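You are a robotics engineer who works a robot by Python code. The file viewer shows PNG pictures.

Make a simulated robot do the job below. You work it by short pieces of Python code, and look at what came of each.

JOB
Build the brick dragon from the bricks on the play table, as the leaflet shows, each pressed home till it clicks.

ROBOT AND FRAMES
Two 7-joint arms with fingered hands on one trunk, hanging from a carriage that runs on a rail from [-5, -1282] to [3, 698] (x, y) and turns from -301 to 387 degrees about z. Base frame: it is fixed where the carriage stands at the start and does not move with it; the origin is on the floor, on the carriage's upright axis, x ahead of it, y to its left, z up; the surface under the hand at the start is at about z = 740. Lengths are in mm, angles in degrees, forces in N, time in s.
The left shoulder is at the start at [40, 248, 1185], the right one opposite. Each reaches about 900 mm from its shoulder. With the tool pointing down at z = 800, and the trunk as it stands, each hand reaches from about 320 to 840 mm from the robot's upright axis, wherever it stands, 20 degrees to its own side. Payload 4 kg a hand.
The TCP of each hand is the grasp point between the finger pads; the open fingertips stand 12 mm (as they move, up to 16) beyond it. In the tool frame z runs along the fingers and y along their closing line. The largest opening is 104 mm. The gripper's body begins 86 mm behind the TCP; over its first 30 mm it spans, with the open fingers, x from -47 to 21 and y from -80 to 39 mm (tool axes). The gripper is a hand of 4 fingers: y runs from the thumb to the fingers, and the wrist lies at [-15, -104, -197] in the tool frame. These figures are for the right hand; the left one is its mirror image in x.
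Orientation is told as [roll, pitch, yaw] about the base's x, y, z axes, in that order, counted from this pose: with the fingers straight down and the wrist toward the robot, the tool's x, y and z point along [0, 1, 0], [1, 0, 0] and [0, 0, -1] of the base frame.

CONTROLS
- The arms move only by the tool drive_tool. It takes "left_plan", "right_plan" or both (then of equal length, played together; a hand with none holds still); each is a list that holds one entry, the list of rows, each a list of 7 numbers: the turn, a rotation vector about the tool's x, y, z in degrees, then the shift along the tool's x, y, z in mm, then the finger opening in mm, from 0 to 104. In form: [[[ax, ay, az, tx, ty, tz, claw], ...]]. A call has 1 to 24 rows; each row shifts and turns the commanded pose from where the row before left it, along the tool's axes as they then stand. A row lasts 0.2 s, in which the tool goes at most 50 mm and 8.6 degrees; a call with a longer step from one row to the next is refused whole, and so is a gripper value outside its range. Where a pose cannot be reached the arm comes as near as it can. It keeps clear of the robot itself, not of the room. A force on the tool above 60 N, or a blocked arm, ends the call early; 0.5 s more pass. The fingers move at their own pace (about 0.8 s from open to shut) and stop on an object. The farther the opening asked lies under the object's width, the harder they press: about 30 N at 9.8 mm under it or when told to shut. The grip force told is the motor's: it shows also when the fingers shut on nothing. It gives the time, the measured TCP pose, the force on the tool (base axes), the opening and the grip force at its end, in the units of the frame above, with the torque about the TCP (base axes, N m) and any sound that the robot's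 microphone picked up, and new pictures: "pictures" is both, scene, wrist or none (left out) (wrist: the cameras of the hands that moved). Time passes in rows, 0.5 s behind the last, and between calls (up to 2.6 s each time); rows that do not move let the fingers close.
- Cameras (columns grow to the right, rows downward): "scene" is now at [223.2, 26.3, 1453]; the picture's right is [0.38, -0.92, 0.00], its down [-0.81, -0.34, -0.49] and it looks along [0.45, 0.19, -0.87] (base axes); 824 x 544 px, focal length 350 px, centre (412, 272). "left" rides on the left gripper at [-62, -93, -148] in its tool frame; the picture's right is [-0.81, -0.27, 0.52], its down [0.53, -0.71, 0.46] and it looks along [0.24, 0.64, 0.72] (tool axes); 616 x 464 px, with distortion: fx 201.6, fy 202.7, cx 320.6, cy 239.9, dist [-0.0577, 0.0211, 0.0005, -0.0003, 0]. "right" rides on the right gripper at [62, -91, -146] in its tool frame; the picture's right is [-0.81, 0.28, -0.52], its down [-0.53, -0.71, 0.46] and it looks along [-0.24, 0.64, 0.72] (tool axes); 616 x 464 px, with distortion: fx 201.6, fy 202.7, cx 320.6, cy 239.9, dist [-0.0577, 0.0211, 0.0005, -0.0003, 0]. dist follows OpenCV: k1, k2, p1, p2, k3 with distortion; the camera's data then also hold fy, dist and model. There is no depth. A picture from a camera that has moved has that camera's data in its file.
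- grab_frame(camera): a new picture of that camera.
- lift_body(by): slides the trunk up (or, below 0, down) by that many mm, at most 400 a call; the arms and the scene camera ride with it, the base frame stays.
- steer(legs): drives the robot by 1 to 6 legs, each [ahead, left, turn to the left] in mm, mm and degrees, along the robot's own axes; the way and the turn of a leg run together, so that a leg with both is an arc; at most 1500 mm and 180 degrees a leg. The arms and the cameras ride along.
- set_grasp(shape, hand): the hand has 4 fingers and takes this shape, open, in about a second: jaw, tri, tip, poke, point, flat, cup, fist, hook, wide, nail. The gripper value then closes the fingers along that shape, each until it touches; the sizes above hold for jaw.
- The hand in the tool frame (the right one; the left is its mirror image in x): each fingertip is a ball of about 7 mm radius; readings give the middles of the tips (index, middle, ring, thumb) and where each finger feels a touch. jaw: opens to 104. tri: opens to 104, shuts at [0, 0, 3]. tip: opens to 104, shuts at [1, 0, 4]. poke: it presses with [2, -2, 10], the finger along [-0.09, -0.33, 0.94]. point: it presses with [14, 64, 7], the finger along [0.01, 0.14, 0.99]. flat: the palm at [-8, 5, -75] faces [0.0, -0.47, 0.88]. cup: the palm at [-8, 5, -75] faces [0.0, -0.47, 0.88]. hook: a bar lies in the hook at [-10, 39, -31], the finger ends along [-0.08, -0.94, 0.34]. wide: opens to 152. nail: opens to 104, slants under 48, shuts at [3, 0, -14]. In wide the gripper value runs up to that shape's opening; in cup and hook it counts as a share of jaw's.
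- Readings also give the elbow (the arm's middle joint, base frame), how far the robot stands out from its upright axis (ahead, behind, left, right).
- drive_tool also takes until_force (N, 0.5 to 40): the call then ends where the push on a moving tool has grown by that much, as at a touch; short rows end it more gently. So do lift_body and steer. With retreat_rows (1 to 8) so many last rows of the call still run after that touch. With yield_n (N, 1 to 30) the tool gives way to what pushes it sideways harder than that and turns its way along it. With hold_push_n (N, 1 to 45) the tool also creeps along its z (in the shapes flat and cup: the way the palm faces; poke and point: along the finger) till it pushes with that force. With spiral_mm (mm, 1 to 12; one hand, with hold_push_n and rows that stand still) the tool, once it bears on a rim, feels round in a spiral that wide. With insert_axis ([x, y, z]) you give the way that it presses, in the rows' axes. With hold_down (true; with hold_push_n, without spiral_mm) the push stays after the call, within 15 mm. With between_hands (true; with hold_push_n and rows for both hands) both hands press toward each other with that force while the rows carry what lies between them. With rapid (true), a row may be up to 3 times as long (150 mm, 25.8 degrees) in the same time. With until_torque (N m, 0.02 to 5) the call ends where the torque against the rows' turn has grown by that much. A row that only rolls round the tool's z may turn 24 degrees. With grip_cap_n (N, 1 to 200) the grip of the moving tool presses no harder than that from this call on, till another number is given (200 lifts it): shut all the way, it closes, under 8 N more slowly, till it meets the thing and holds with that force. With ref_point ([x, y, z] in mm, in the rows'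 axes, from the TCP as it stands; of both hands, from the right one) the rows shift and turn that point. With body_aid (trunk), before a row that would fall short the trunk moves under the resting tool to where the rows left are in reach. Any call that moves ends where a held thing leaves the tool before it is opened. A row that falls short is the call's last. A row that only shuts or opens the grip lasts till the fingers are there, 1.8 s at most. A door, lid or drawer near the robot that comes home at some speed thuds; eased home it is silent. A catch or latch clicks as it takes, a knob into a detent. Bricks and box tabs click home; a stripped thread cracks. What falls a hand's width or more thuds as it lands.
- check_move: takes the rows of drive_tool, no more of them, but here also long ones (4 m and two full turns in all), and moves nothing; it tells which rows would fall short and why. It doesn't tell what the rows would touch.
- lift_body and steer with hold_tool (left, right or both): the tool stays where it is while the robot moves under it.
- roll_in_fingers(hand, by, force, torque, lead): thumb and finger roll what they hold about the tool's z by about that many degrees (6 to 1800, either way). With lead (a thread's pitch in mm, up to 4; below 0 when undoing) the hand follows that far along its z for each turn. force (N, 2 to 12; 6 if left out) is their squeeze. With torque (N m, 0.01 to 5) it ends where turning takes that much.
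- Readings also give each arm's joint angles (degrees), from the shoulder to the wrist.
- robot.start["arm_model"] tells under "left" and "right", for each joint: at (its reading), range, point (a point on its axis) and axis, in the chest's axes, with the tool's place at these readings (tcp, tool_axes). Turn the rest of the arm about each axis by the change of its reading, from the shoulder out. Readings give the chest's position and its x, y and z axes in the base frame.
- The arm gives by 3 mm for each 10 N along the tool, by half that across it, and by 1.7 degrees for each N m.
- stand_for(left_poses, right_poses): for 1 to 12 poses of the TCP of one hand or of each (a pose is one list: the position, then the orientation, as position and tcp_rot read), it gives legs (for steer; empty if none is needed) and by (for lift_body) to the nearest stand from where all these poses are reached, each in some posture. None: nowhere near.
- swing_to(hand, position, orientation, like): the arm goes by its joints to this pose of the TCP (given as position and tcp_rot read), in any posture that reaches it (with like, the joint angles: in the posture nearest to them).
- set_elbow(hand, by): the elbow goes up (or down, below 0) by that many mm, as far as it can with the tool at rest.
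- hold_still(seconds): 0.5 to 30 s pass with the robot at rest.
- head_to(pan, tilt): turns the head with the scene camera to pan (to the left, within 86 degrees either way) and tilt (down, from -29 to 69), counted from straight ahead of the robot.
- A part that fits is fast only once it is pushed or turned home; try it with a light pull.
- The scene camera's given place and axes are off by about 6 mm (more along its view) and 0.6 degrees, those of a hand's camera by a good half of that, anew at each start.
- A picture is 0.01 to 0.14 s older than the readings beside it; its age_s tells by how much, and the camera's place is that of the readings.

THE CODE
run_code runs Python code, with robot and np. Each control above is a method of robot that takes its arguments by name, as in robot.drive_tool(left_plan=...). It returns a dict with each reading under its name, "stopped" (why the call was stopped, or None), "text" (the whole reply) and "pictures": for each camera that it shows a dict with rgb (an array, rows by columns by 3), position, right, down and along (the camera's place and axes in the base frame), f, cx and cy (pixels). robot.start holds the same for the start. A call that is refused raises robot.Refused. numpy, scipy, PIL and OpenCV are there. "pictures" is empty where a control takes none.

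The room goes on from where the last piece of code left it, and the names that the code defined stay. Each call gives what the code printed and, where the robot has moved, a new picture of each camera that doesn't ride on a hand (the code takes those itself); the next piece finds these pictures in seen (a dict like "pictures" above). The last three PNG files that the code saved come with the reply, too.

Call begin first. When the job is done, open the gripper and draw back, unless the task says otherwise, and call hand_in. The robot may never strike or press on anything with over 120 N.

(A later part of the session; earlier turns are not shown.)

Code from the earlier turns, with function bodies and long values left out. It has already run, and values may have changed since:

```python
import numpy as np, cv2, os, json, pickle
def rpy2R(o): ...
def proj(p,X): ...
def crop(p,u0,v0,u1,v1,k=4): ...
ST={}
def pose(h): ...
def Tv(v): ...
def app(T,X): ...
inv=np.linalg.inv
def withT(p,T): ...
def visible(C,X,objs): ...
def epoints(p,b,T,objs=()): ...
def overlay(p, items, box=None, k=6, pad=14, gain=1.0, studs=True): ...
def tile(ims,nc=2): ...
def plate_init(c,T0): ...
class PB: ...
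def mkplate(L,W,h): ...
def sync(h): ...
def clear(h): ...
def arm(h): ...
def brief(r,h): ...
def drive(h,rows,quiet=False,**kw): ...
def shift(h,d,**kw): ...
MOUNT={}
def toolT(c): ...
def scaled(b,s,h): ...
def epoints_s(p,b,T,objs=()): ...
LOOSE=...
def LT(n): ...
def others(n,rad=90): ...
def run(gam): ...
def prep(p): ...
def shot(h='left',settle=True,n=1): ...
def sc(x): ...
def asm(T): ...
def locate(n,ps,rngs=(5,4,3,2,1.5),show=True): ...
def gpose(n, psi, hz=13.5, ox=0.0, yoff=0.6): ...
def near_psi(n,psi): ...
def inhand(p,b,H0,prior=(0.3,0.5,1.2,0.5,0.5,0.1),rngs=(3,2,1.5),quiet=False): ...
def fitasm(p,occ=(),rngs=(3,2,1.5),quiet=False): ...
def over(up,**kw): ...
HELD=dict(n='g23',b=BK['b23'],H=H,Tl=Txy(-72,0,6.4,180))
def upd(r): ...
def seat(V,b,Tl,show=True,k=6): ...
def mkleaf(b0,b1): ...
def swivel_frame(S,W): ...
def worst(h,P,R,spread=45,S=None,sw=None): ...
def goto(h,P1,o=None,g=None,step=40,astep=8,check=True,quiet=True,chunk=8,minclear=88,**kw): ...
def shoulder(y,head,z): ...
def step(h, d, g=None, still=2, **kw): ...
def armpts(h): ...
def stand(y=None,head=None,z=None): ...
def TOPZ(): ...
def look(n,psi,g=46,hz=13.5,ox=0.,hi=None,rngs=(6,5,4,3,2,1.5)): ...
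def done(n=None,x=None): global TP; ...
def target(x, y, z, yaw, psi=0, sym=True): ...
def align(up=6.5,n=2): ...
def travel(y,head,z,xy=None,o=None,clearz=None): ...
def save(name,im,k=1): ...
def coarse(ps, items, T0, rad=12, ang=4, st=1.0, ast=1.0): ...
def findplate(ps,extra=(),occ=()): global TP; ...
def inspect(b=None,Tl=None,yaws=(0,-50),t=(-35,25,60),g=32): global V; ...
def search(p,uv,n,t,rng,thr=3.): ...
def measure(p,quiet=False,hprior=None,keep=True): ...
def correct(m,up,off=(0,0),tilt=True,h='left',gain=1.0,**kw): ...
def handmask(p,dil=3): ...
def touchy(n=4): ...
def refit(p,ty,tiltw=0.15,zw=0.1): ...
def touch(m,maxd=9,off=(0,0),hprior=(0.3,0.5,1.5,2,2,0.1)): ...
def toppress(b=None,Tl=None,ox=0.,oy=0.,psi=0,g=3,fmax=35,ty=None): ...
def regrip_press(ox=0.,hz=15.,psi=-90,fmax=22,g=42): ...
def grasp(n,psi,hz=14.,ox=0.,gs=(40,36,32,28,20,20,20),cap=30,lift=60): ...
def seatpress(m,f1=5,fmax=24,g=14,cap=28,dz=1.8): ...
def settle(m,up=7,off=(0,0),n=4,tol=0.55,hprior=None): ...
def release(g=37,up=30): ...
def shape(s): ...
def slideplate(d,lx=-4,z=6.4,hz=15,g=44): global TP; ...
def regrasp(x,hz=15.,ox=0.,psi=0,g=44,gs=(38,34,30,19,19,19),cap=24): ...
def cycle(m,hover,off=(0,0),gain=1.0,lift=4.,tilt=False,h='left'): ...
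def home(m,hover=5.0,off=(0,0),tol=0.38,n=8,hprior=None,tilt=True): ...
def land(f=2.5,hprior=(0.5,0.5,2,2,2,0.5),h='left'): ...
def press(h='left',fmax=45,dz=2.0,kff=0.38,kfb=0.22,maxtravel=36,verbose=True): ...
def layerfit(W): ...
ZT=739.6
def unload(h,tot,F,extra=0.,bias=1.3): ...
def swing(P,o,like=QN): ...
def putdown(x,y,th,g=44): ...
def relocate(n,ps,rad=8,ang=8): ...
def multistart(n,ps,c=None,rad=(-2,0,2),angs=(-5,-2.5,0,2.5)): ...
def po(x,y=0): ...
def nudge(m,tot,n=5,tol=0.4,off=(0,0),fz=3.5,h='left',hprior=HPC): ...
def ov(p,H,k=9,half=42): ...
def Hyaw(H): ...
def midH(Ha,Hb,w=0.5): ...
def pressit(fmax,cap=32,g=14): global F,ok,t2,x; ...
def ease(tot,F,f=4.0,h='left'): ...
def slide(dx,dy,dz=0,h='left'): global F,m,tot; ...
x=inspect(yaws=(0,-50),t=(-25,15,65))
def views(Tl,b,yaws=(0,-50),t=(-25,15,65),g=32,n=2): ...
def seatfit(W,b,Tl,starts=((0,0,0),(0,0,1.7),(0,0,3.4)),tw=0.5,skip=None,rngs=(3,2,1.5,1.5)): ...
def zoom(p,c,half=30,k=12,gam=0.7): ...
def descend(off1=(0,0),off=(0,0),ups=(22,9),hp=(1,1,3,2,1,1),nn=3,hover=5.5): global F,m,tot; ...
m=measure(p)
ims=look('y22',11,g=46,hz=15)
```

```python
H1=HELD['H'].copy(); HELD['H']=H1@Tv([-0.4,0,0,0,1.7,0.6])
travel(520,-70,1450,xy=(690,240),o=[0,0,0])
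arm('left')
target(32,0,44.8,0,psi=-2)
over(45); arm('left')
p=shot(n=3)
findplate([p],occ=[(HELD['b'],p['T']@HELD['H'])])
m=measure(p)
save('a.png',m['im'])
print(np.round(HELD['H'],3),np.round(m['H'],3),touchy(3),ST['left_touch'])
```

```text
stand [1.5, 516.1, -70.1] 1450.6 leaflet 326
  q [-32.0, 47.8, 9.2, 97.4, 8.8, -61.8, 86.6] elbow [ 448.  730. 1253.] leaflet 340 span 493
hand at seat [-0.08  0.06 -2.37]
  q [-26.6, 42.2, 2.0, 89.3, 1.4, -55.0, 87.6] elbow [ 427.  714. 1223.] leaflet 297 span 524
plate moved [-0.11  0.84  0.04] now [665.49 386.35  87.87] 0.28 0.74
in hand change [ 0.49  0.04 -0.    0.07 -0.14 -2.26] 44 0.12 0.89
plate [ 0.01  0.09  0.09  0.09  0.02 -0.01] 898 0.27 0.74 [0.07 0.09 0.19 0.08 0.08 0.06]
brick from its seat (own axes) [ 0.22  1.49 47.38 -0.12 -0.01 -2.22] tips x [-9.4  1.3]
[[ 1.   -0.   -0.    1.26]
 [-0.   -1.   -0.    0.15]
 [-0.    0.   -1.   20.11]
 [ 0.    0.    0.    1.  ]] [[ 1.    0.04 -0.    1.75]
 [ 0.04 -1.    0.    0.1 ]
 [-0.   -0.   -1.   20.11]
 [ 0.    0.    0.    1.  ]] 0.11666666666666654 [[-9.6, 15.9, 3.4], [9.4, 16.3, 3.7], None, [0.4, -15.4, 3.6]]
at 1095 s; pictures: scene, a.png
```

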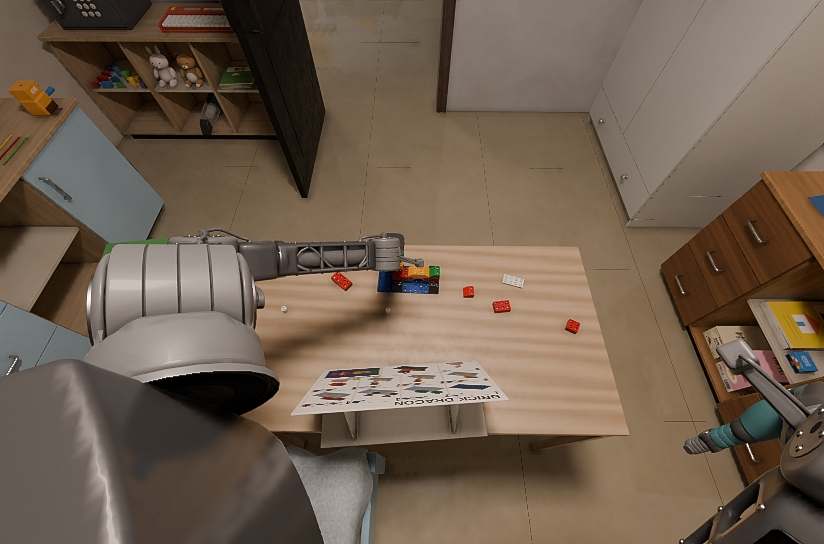

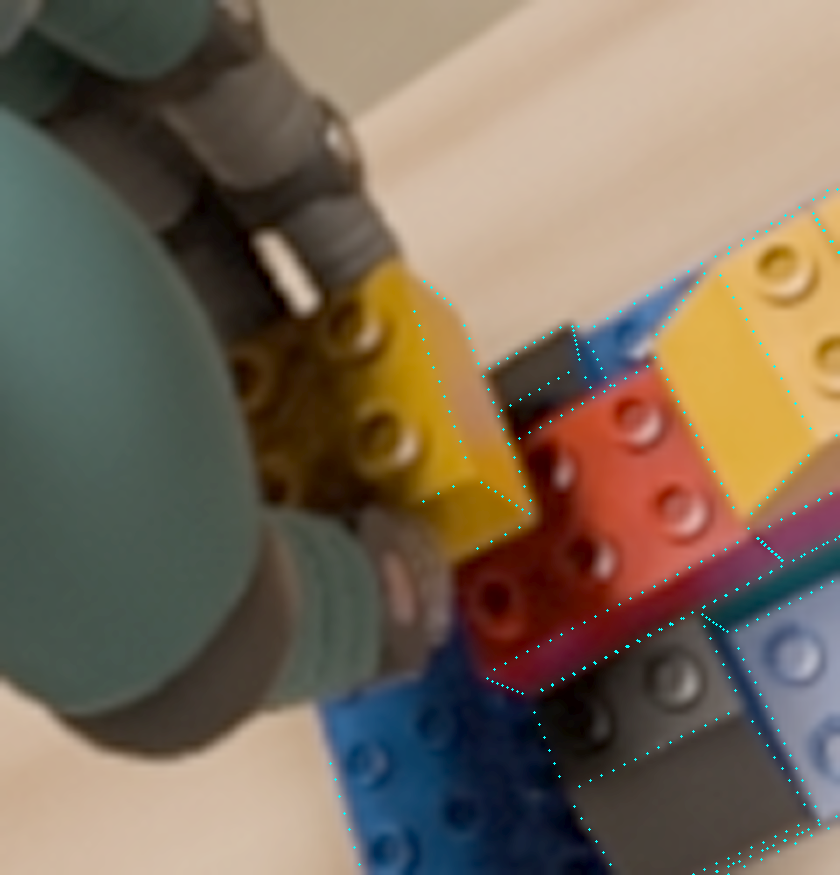

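```python
HELD['H']=midH(HELD['H'],m['H'],0.55)
descend(hp=(2,2,3,3,3,2))
```

```text
brick from its seat (own axes) [ 0.03  1.49 47.38 -0.16  0.06 -1.21] tips x [-9.4  1.3]
brick from its seat (own axes) [-0.67  0.27 20.63  0.08 -0.15  0.12] tips x [-9.4  0.2]
brick from its seat (own axes) [-0.1  -0.79  9.62  0.08 -0.1   0.05] tips x [-9.4  0.2]
brick from its seat (own axes) [ 0.21 -0.55  4.52  0.12 -0.13  0.1 ] tips x [-9.4  0.2]
brick from its seat (own axes) [ 0.24  0.55  5.56  0.12 -0.1   0.09] tips x [-9.4  0.2]
brick from its seat (own axes) [ 0.7  -0.6   5.04  0.08 -0.09  0.12] tips x [-9.4  0.2]
brick from its seat (own axes) [ 0.06  0.13  5.59  0.12 -0.12  0.08] tips x [-7.8  0.2]
  landed after -3.2 [-1.   0.5  2.6]
in hand change [ 0.03  0.05 -0.02 -0.   -0.05  0.05] 35 0.33 0.74
plate [-0.17 -0.    0.32  0.11  0.14 -0.08] 832 0.24 0.7 [0.06 0.08 0.14 0.08 0.07 0.06]
brick from its seat (own axes) [ 0.08  0.88  3.21  0.01 -0.12  0.15] tips x [-7.8  0.7]
brick from its seat (own axes) [-0.16 -0.02  3.13  0.05 -0.17  0.18] tips x [-7.8  0.7]
    F [-0.9 -0.1  3.5] plate [-0.17 -0.97 -0.03]
[-0.88 -0.1   3.46]
at 1110 s; pictures: scene, b.png
```

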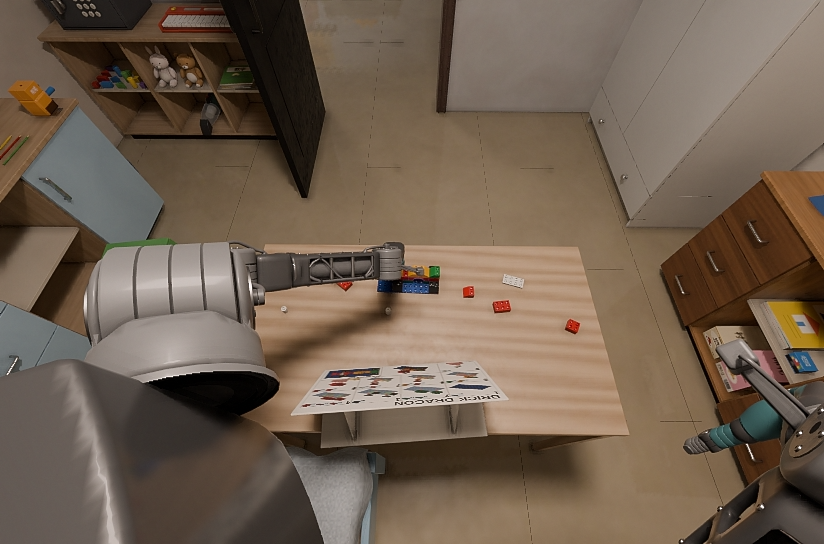

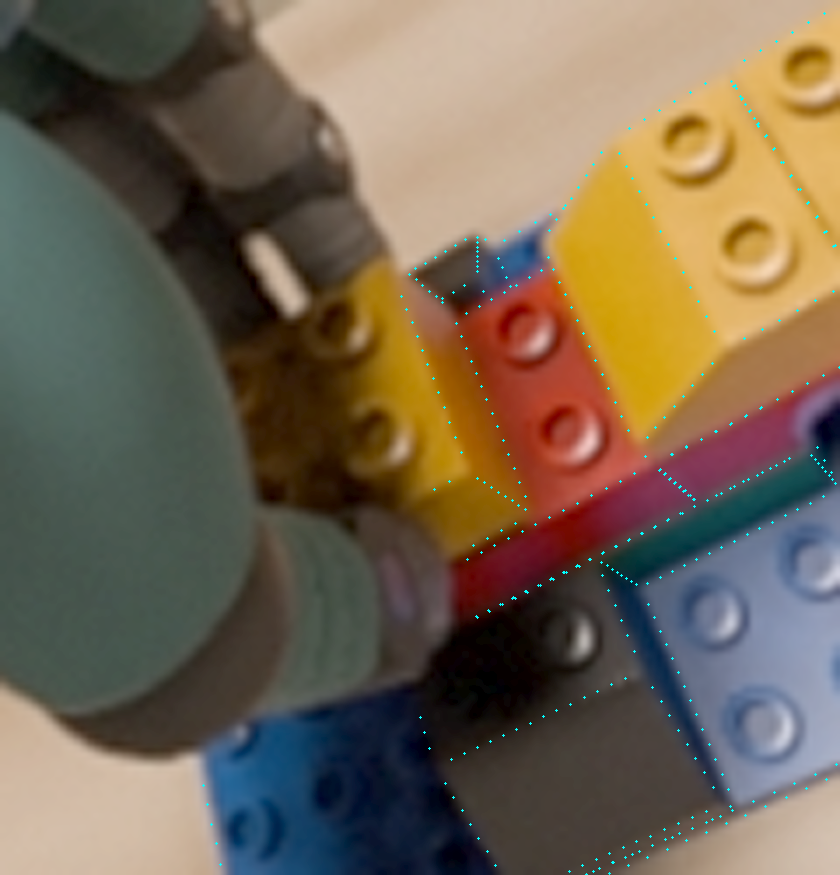

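```python
pressit(24,cap=32)
```

```text
** SOUND 1114.2 heard: click
  press 8/-2.3(-0,2) 9/-3.7(-1,2) 10/-3.3(0,2) 13/-4.6(1,2)
  CLICK cmd [-3.   2.2 -8. ] P [667.9, 418.3, 802.9] M [0.01, 0.08, 0.01] touch [[-8.7, 14.9, 2.0], [7.7, 15.0, 4.0], None, [0.3, -16.6, 2.8]]
  unload 5(2,0) 1(-1,-1) moved [ 0.2 -0.4 -0.2]
  open: F [0.5, 0.3, 0.3] None
plate moved [1.05 0.1  1.06] now [665.43 387.4   88.93] 0.51 0.59
seat [-0.57 -0.25 -1.01  0.84  0.55 -0.49] sd [0.3  0.37 0.46 0.78 0.96 0.5 ] plate [ 0.24 -0.19  0.25] 0.25 0.78
at 1122 s; pictures: scene, a.png
```

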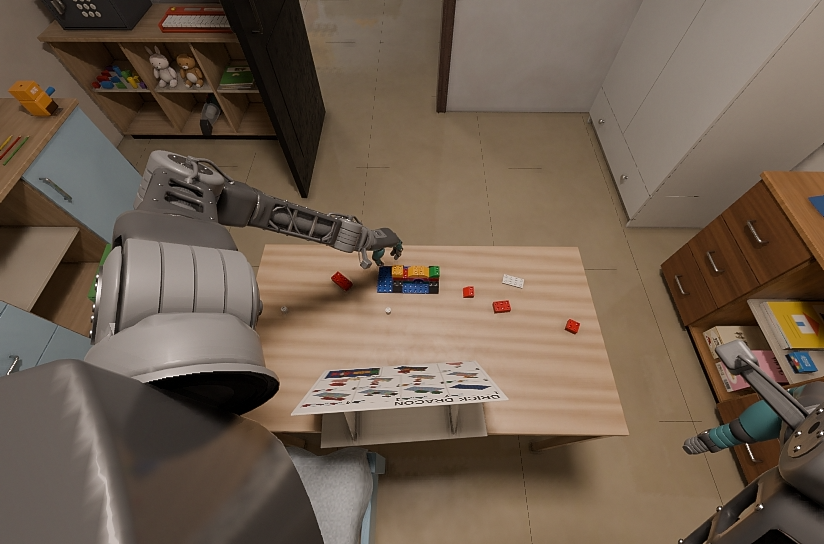

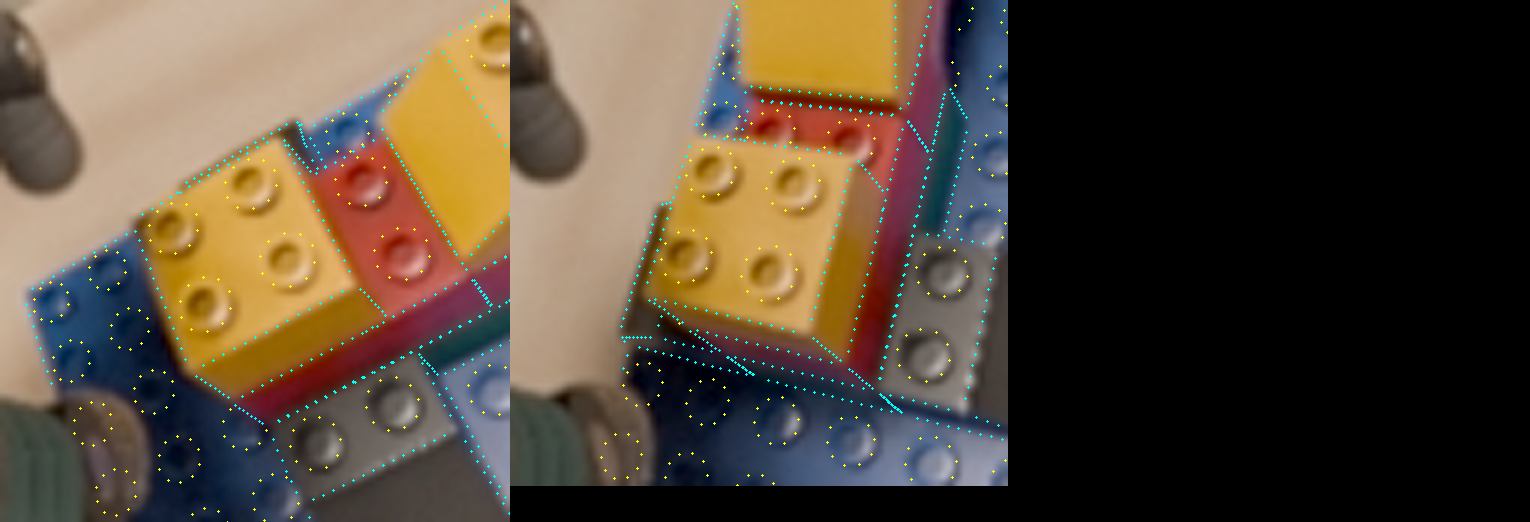

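```python
done(x=x)
travel(130,-70,1490,xy=(630,500),o=[0,0,7]); arm('left')
ims=look('r23b',7,g=46,hz=15,ox=-7)
save('b.png',tile(ims)); print(LOOSE['r23b'],pose('left'))
grasp('r23b',7,hz=15.5,ox=-7,gs=(40,36,32,28,19,19,19),cap=22)
arm('left')
```

```text
placed 13 plate [665.63 387.64  89.18]
  !! off by [-2.06  2.71 -4.3 ] [ 0.   -0.13  0.  ]
  !! off by [ 1.8 -1.7  4.4] [ 0.2 -0.1  0.2]
stand [-4.4, 132.6, -70.6] 1489.5 leaflet 295
  q [-47.3, 41.5, 14.9, 106.6, 2.4, -62.6, 95.9] elbow [ 405.  398. 1306.] leaflet 300 span 454
  q [-39.6, 29.8, 2.2, 92.9, -15.5, -54.8, 104.7] elbow [ 349.  379. 1253.] leaflet 189 span 511
locate r23b [568.7 103.7  97.1] moved [-1.7  0.9  0.1] {'n': 116, 'med': 0.31, 'inl': 0.68, 'sd': array([0.13, 0.18, 0.49])}
['b23', np.float64(568.7418792097717), np.float64(103.6612967484796), np.float64(97.12900145339434)] (array([560.8, 131.4, 826.8]), array([[-0.13,  0.99, -0.  ],
       [ 0.99,  0.13,  0.  ],
       [ 0.  , -0.  , -1.  ]]))
locate r23b [569.3 104.3  97.9] moved [0.6 0.6 0.8] {'n': 67, 'med': 0.24, 'inl': 0.81, 'sd': array([0.21, 0.19, 0.82])}
locate r23b [569.1 104.2  97.1] moved [-0.2 -0.1 -0.8] {'n': 58, 'med': 0.28, 'inl': 0.78, 'sd': array([0.26, 0.15, 0.72])}
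  before closing, off [ 2.   -0.71 -1.16]
locate r23b [569.4 103.8  97.1] moved [ 0.3 -0.5 -0.1] {'n': 55, 'med': 0.26, 'inl': 0.8, 'sd': array([0.31, 0.16, 0.79])}
  before closing, off [-0.23 -0.89  0.21]
locate r23b [571.4 104.3  97.3] moved [2.1 0.6 0.2] {'n': 50, 'med': 0.31, 'inl': 0.88, 'sd': array([0.47, 0.18, 0.75])}
  in hand [ 6.41  2.57 18.9 ] w 28.6 gf 22.1 [[-9.5, 17.8, 4.1], [8.9, 18.4, 3.2], None, [-0.1, -13.5, 1.9]]
refit [ 6.19  1.75 18.97] [-0.22  0.81 -0.07  0.25 -0.42  0.03] 0.07 0.98
  tips [ -8.1  22.2   3.6  -0.1 -17.5   2.3]
  q [-33.3, 30.0, -0.5, 89.0, -15.3, -56.5, 104.4] elbow [ 356.  354. 1236.] leaflet 193 span 526
at 1143 s; pictures: scene, b.png, a.png
```

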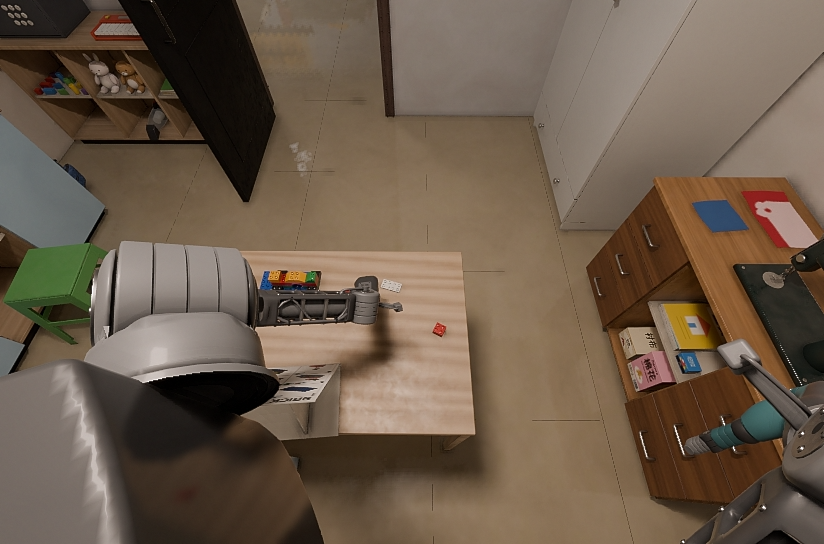

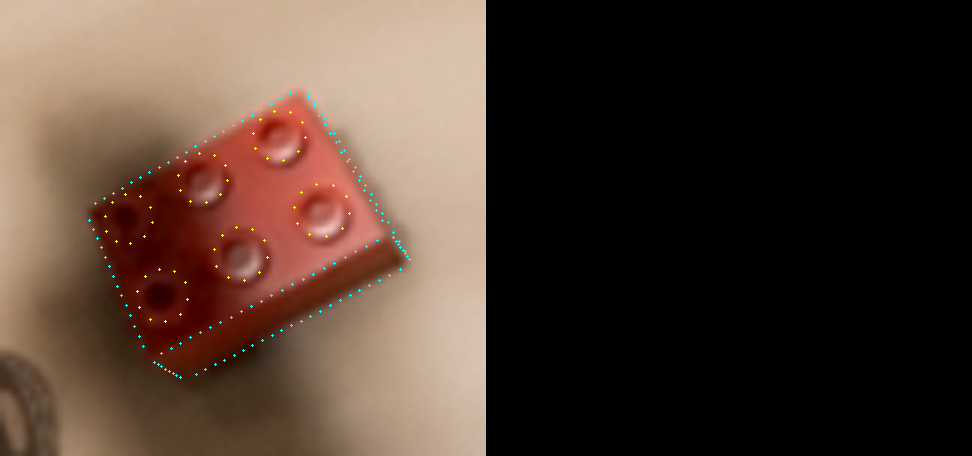

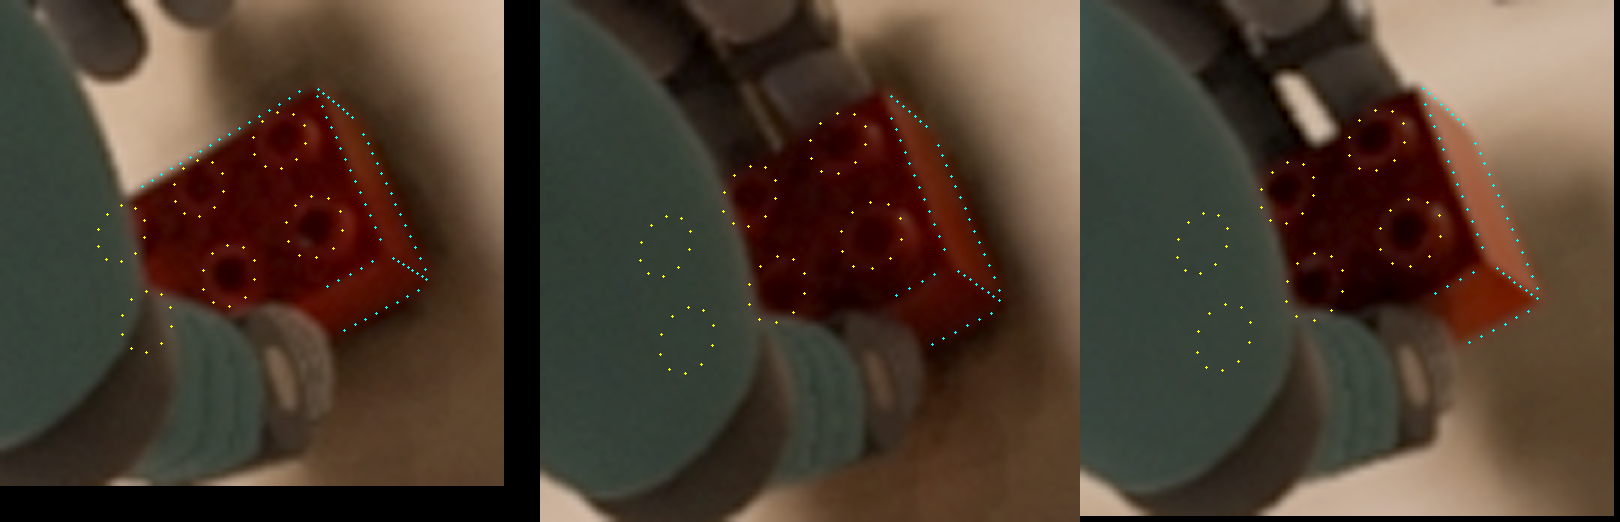

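```python
travel(520,-70,1460,xy=(650,50),o=[0,0,0])
arm('left')
target(40,0,64.0,0,psi=-1)
over(45); arm('left')
p=shot(n=3)
findplate([p],occ=[(HELD['b'],p['T']@HELD['H'])])
m=measure(p)
save('a.png',m['im'])
print(np.round(HELD['H'],3),np.round(m['H'],3),touchy(3),ST['left_touch'])
```

```text
!! off by [-0.79  1.81  4.7 ] [-0.01  0.11 -0.17]
  !! off by [ 1.6 -0.  -4.9] [-0.2 -0.1  0.3]
stand [5.0, 531.1, -70.0] 1460.9 leaflet 298
  q [-33.9, 42.6, 6.8, 97.6, 1.6, -59.6, 90.1] elbow [ 422.  752. 1248.] leaflet 305 span 492
hand at seat [-0.43 -0.52 -0.38]
  q [-25.3, 41.1, 2.2, 89.4, 0.5, -56.9, 88.4] elbow [ 425.  721. 1227.] leaflet 301 span 524
plate moved [-0.71  0.16 -0.16] now [665.46 386.93  89.01] 0.25 0.77
in hand change [-0.3  -0.5  -0.    0.07 -0.09 -0.01] 50 0.17 0.86
plate [ 0.03  0.18  0.3   0.13  0.03 -0.  ] 972 0.23 0.77 [0.07 0.08 0.19 0.07 0.08 0.06]
brick from its seat (own axes) [ 1.21 -2.12 43.52  0.18  0.05  0.06] tips x [-9.4  0.5]
[[ 1.    0.01 -0.01  6.19]
 [ 0.01 -1.    0.01  1.75]
 [-0.01 -0.01 -1.   18.97]
 [ 0.    0.    0.    1.  ]] [[ 1.    0.01 -0.01  5.89]
 [ 0.01 -1.    0.01  2.25]
 [-0.01 -0.01 -1.   18.98]
 [ 0.    0.    0.    1.  ]] 2.4 [[-8.3, 17.7, 3.5], [9.2, 18.1, 3.5], None, [-0.8, -13.1, 2.1]]
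at 1153 s; pictures: scene, a.png
```

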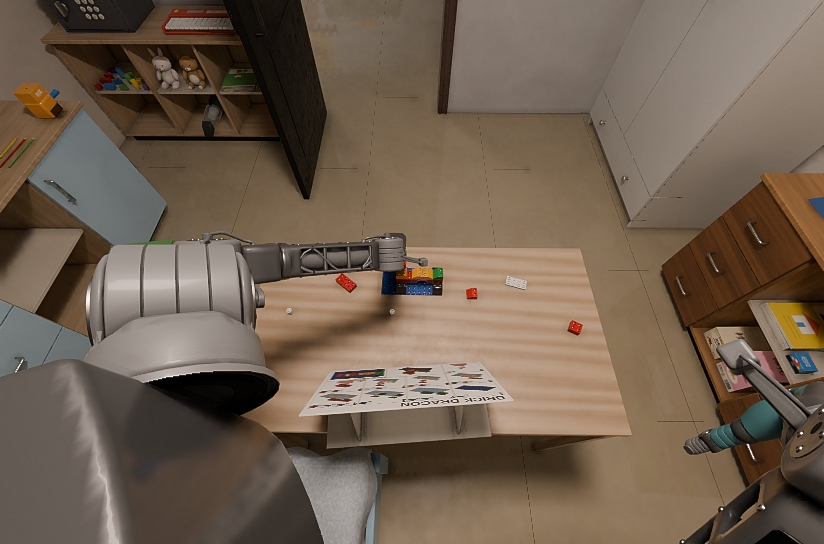

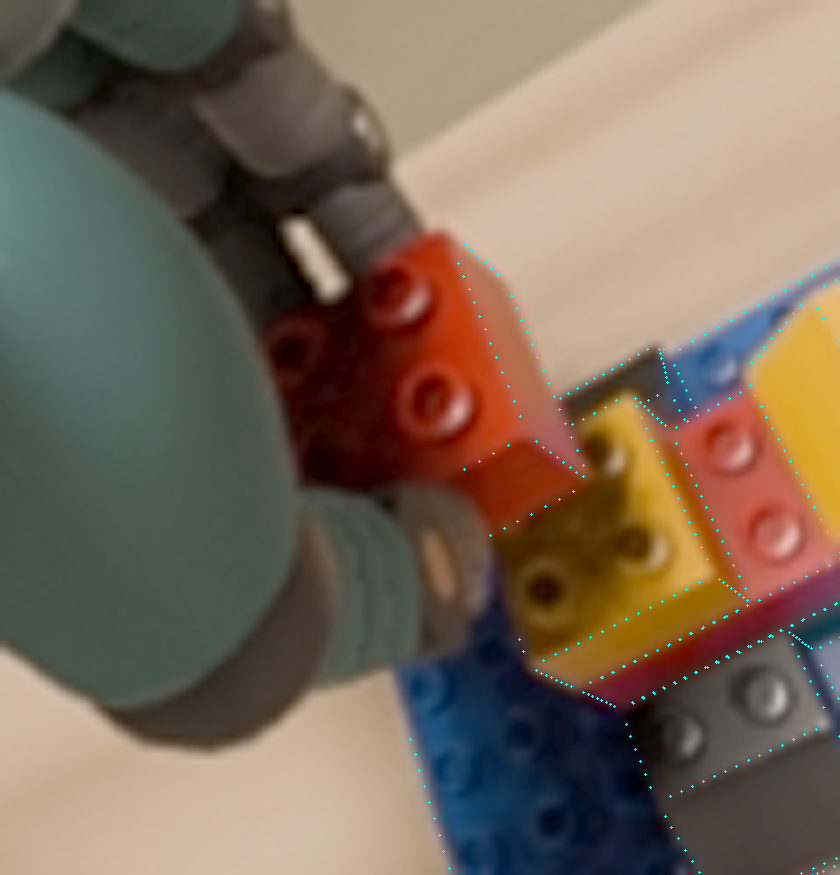

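```python
HELD['H']=midH(HELD['H'],m['H'],0.7)
descend(hp=(2,2,3,3,3,2))
```

```text
brick from its seat (own axes) [ 1.27 -1.99 43.52  0.17  0.07  0.07] tips x [-9.4  0.5]
brick from its seat (own axes) [-1.61 -0.11 22.37 -0.31  0.02  0.09] tips x [-9.4  0.5]
brick from its seat (own axes) [ 1.12  2.23 10.02  0.16  0.03  0.07] tips x [-9.4  0.5]
brick from its seat (own axes) [-1.55  0.99  7.29  0.2   0.01  0.05] tips x [-9.4  0.5]
brick from its seat (own axes) [-1.36  0.71  5.09  0.16 -0.    0.06] tips x [-7.8  0.5]
brick from its seat (own axes) [ 0.71 -0.23  5.47  0.17  0.04  0.04] tips x [-8.   0.8]
brick from its seat (own axes) [-0.17  0.1   5.79  0.19 -0.01  0.05] tips x [-8.   0.8]
  landed after -4.8 [-0.9  0.   4.2]
in hand change [ 0.56 -0.03  0.06  0.02  0.04 -0.01] 51 0.26 0.78
plate [ 0.09  0.8  -0.64  0.13  0.07  0.16] 888 0.22 0.73 [0.06 0.08 0.15 0.08 0.08 0.06]
brick from its seat (own axes) [ 0.24 -0.66  2.38  0.16  0.03 -0.03] tips x [-8.   0.8]
brick from its seat (own axes) [ 0.24 -0.68  2.37  0.15  0.04 -0.01] tips x [-8.   0.8]
    F [-0.3  0.7  4.4] plate [0.09 0.78 0.16]
brick from its seat (own axes) [ 0.21 -0.72  2.37  0.16 -0.03 -0.02] tips x [-8.   0.8]
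    F [0.5 1.3 2.7] plate [-0.52  1.06  0.22]
brick from its seat (own axes) [ 0.24 -0.62  2.45  0.14 -0.06 -0.09] tips x [-8.   0.8]
    F [0.6 0.8 2.6] plate [-0.01  1.07  0.22]
[0.62 0.85 2.56]
at 1172 s; pictures: scene, b.png
```

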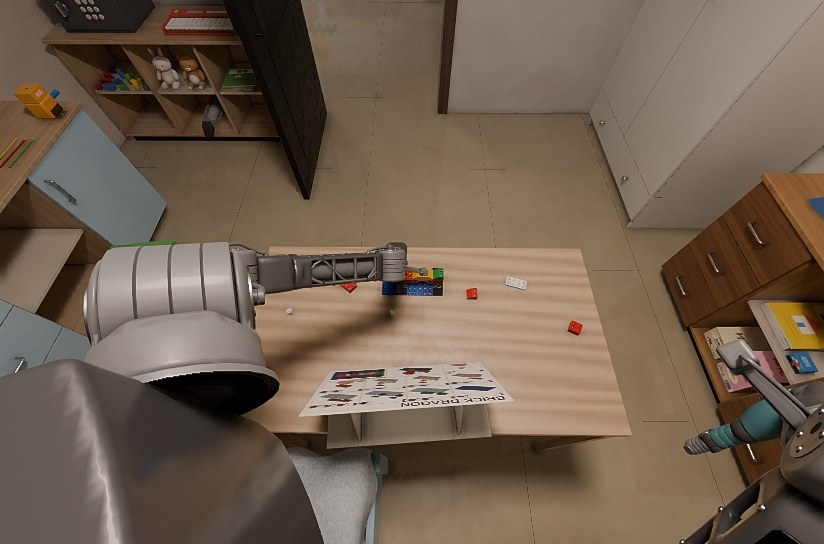

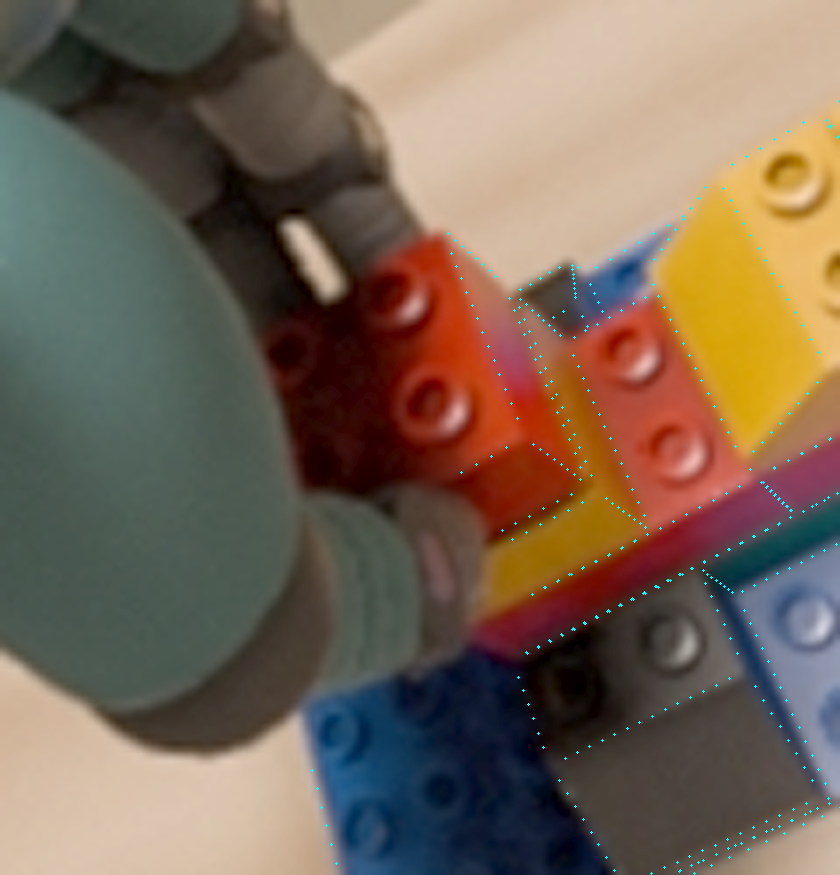

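```python
pressit(24,cap=32)
```

```text
** SOUND 1174.9 heard: click
  press 6/-0.2(1,0) 7/-0.4(2,0) 9/-3.7(0,0) 12/-5.1(-0,1)
  CLICK cmd [-2.1  1.2 -8. ] P [663.9, 420.4, 821.2] M [0.02, -0.07, -0.03] touch [[-8.9, 18.0, 4.1], [8.6, 18.2, 2.8], None, [-0.5, -13.4, 1.9]]
  unload 7(-1,-1) 2(0,-1) moved [-0.1  1.1  1.2]
  open: F [0.0, -0.2, -0.5] None
plate moved [-0.03  0.39  0.41] now [665.07 386.9   89.42] 0.3 0.77
seat [-0.05 -0.56 -0.81  0.13 -0.4  -0.43] sd [0.21 0.3  0.44 0.56 0.76 0.38] plate [-0.05  0.12  0.06] 0.23 0.79
at 1183 s; pictures: scene, a.png
```

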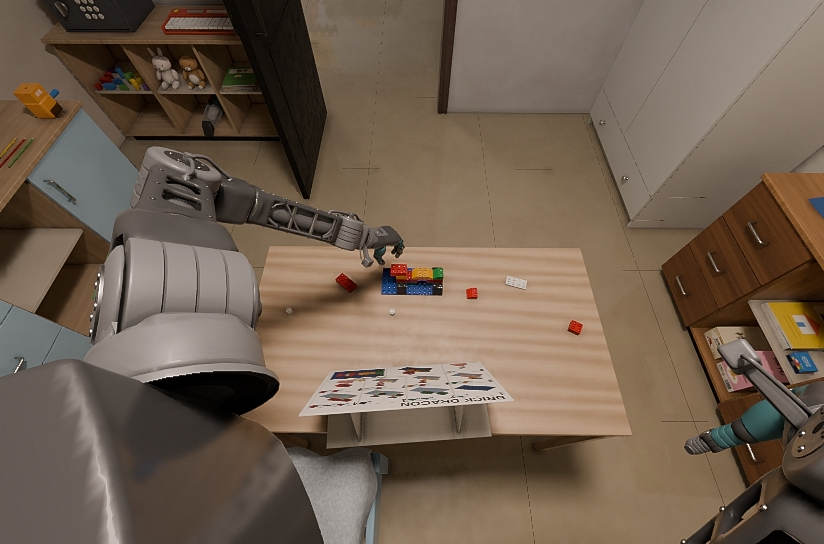

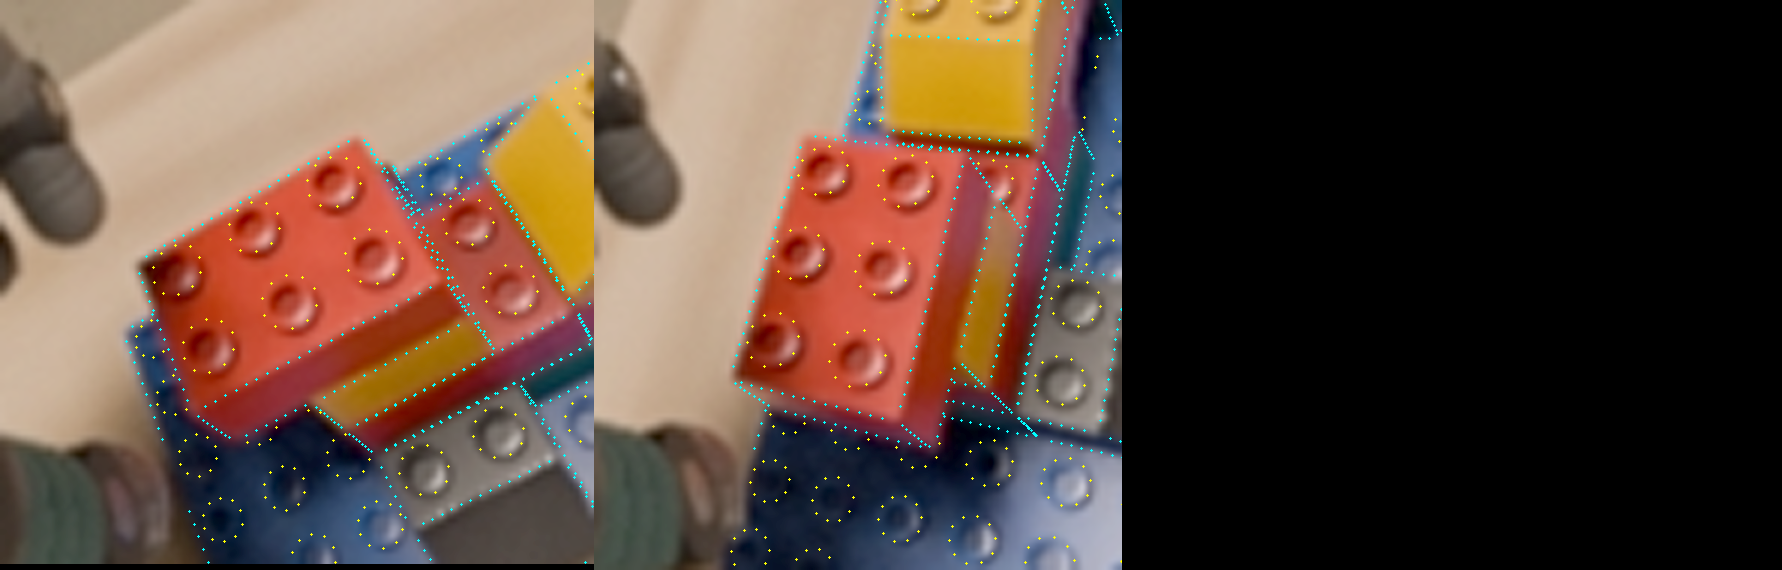

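```python
done(x=x)
travel(150,-70,1440,xy=(660,480),o=[0,0,-17]); arm('left')
shape('tip')
ims=look('wp',-17,g=46,hz=8,ox=0)
save('b.png',tile(ims)); print(LOOSE['wp'],pose('left'))
shape('nail')
out=[]
for g in (44,36,30,26):
    r=drive('left',[[0,0,0,0,0,0,g]]*3,quiet=True); q=shot(); print(g,r['left_gripper_width'],q['tips'][[0,3]].ravel())
    out.append(crop(q,260,200,400,340,3))
drive('left',[[0,0,0,0,0,0,44]]*2,quiet=True)
save('a.png',tile(out,4))
```

```text
placed 14 plate [664.95 386.85  89.48]
stand [4.9, 141.0, -70.3] 1441.8 leaflet 319
  q [-55.4, 54.2, 17.7, 105.1, 9.5, -44.4, 85.5] elbow [ 455.  401. 1314.] leaflet 323 span 460
  q [-36.6, 47.2, 1.9, 86.2, 0.7, -36.8, 85.1] elbow [ 437.  365. 1244.] leaflet 280 span 536
locate wp [661.1  54.8  73. ] moved [-1.2 -1.  -0.3] {'n': 111, 'med': 0.07, 'inl': 0.96, 'sd': array([0.12, 0.15, 0.36])}
['p24', np.float64(661.0568538083711), np.float64(54.797607908145466), np.float64(73.01724294439273)] (array([667.5,  89.6, 818.9]), array([[ 0.28,  0.96,  0.01],
       [ 0.96, -0.28,  0.01],
       [ 0.01,  0.01, -1.  ]]))
44 44.1 [ -1.4  28.8 -13.1  -1.4 -28.6 -14.4]
36 35.7 [ -2.1  25.  -13.7  -2.  -25.7 -15.1]
30 29.7 [ -1.1  22.3 -13.7  -2.2 -23.4 -14.8]
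26 25.5 [ -2.4  21.9 -13.   -1.5 -20.5 -14.8]
at 1203 s; pictures: scene, b.png, a.png
```

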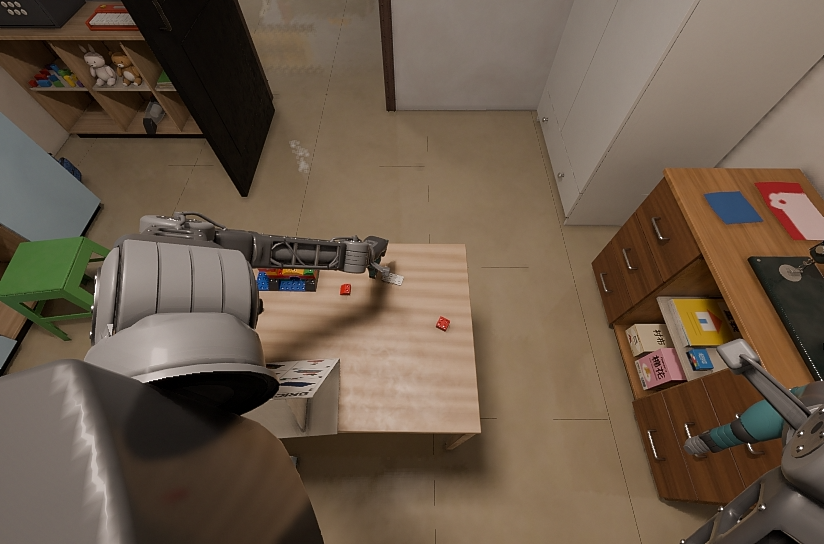

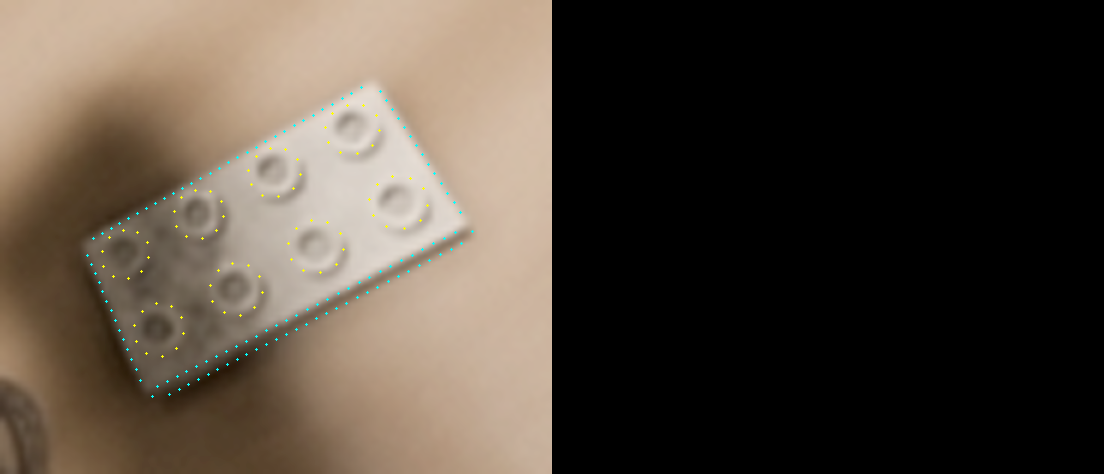

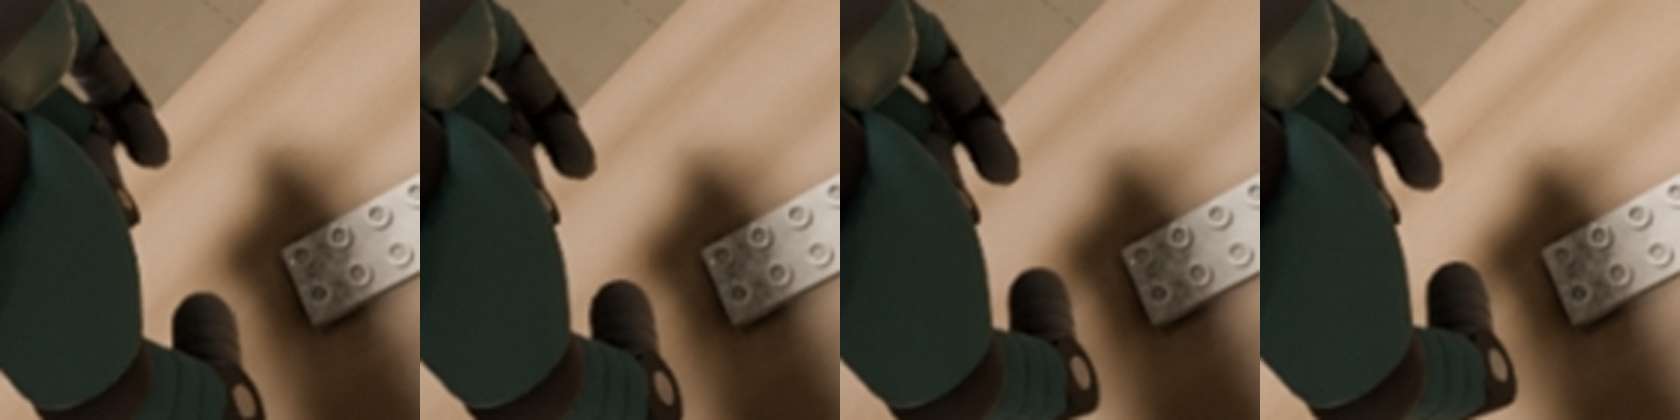

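```python
_hm=handmask
def handmask(p,dil=3):
    if ST['left_shape']!='nail': return _hm(p,dil)
    m=np.zeros((464,616),np.uint8); q=withT(p,MOUNT['left']); t=p['tips']
    cv2.fillPoly(m,[np.array([(0,100),(270,150),(290,205),(296,250),(307,272),(309,312),(335,322),(352,345),(340,464),(0,464)],np.int32)],1)
    for i,root,w in[(0,(285,218),18),(3,(334,335),24)]:
        uv=proj(q,t[i]); cv2.line(m,tuple(int(v) for v in uv.round()),root,1,w)
    return cv2.dilate(m,np.ones((dil,dil),np.uint8))>0
print(ST['left_shape'],ST['left_fingertips'])
def npose(n,psi,z,ox=0.):
    R=rpy2R([0,0,psi]);c=app(LT(n),np.array([ox,0,0.]));P=c-R@np.array([-1.7,0,0]);P[2]=ZT+z;return P,R
psi=near_psi('wp',-17);P,R=npose('wp',psi,15)
goto('left',P+[0,0,20],R);goto('left',P,R,step=8)
B=shot(n=2);ims=locate('wp',[B],rngs=(3,2,1.5))
P,R=npose('wp',near_psi('wp',-17),15);e=P-B['T'][:3,3];print(e)
im=np.clip(B['rgb'],0,255).astype(np.uint8).copy();mk=handmask(B);im[mk]=(im[mk]*0.6+[60,0,0]).astype(np.uint8)
save('a.png',tile(ims+[cv2.resize(im[190:360,240:410],None,fx=4,fy=4,interpolation=cv2.INTER_CUBIC)]))
```

```text
nail [[-1.3, 30.1, -13.7], [9.1, -4.3, -47.2], [25.2, -7.3, -54.3], [-0.9, -29.8, -15.0]]
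locate wp [659.9  54.8  73. ] moved [-1.2  0.  -0. ] {'n': 80, 'med': 0.15, 'inl': 0.84, 'sd': array([0.17, 0.17, 0.47])}
[ 1.09  0.27 -1.26]
at 1205 s; pictures: scene, a.png
```

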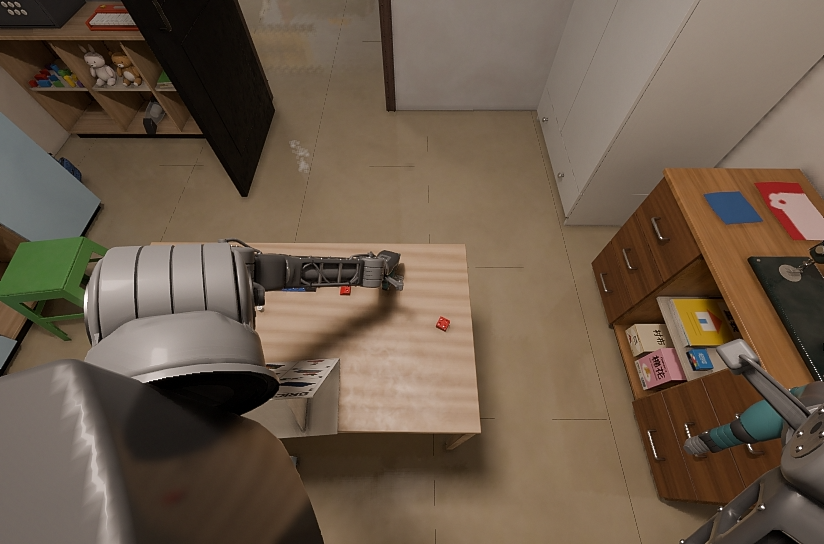

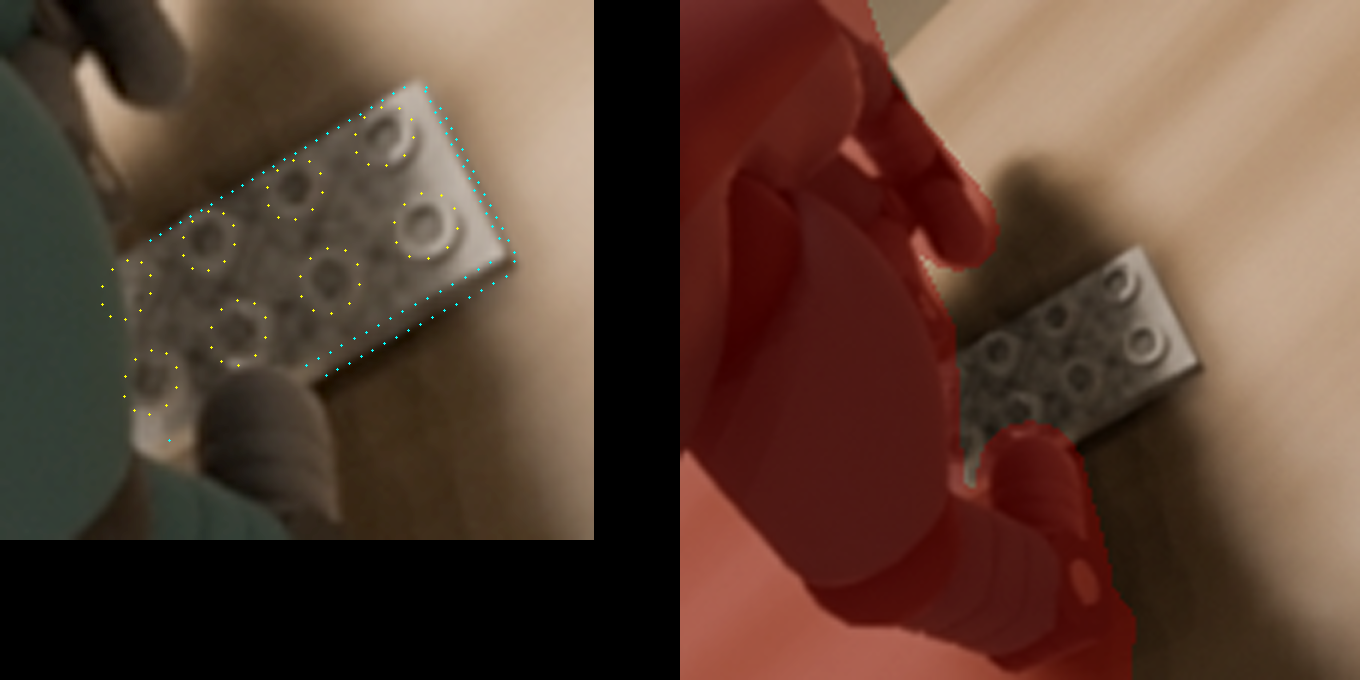

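```python
step('left',e*[0.7,0.7,0],still=1)
r=shift('left',[0,0,-13],step=5,until_force=3,check=False)
r=shift('left',[0,0,-14],step=1.5,until_force=3,check=False)
print(r['stopped'],r['left_position'],r['left_wrist_force'],r.get('left_touch'),r['left_fingertips'])
C=shot(n=2);ims=locate('wp',[C],rngs=(3,2,1.5));print('plate in tool',(inv(C['T'])@LT('wp'))[:3,3])
save('a.png',tile(ims))
```

```text
left P [662.0, 57.0, 734.3] o [-0.2, 0.1, -17.0] F [0.1, 0.6, 1.5] M [-0.03, -0.08, 0.02] w 44.2 gf 0.0 stop stopped in row 10 (left hand): the force on the tool changed by as much as was asked; the commanded pose now lies on the row's line, as far along as the tool got
    | left_touch: [[-5.0, 25.2, -6.3], -, -, -]
    | stopped in row 10 (left hand): the force on the tool changed by as much as was asked; the commanded pose now lies on the row's line, as far along as the tool got
stopped in row 10 (left hand): the force on the tool changed by as much as was asked; the commanded pose now lies on the row's line, as far along as the tool got [662.0, 57.0, 734.3] [0.1, 0.6, 1.5] [[-5.0, 25.2, -6.3], None, None, None] [[-1.3, 30.1, -13.7], [9.1, -4.3, -47.2], [25.2, -7.3, -54.3], [-0.9, -29.8, -15.0]]
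locate wp [661.2  55.5  72.8] moved [ 1.3  0.7 -0.2] {'n': 86, 'med': 0.14, 'inl': 0.88, 'sd': array([0.15, 0.15, 0.43])}
plate in tool [-1.14 -0.12 -5.64]
at 1209 s; pictures: scene, a.png
```

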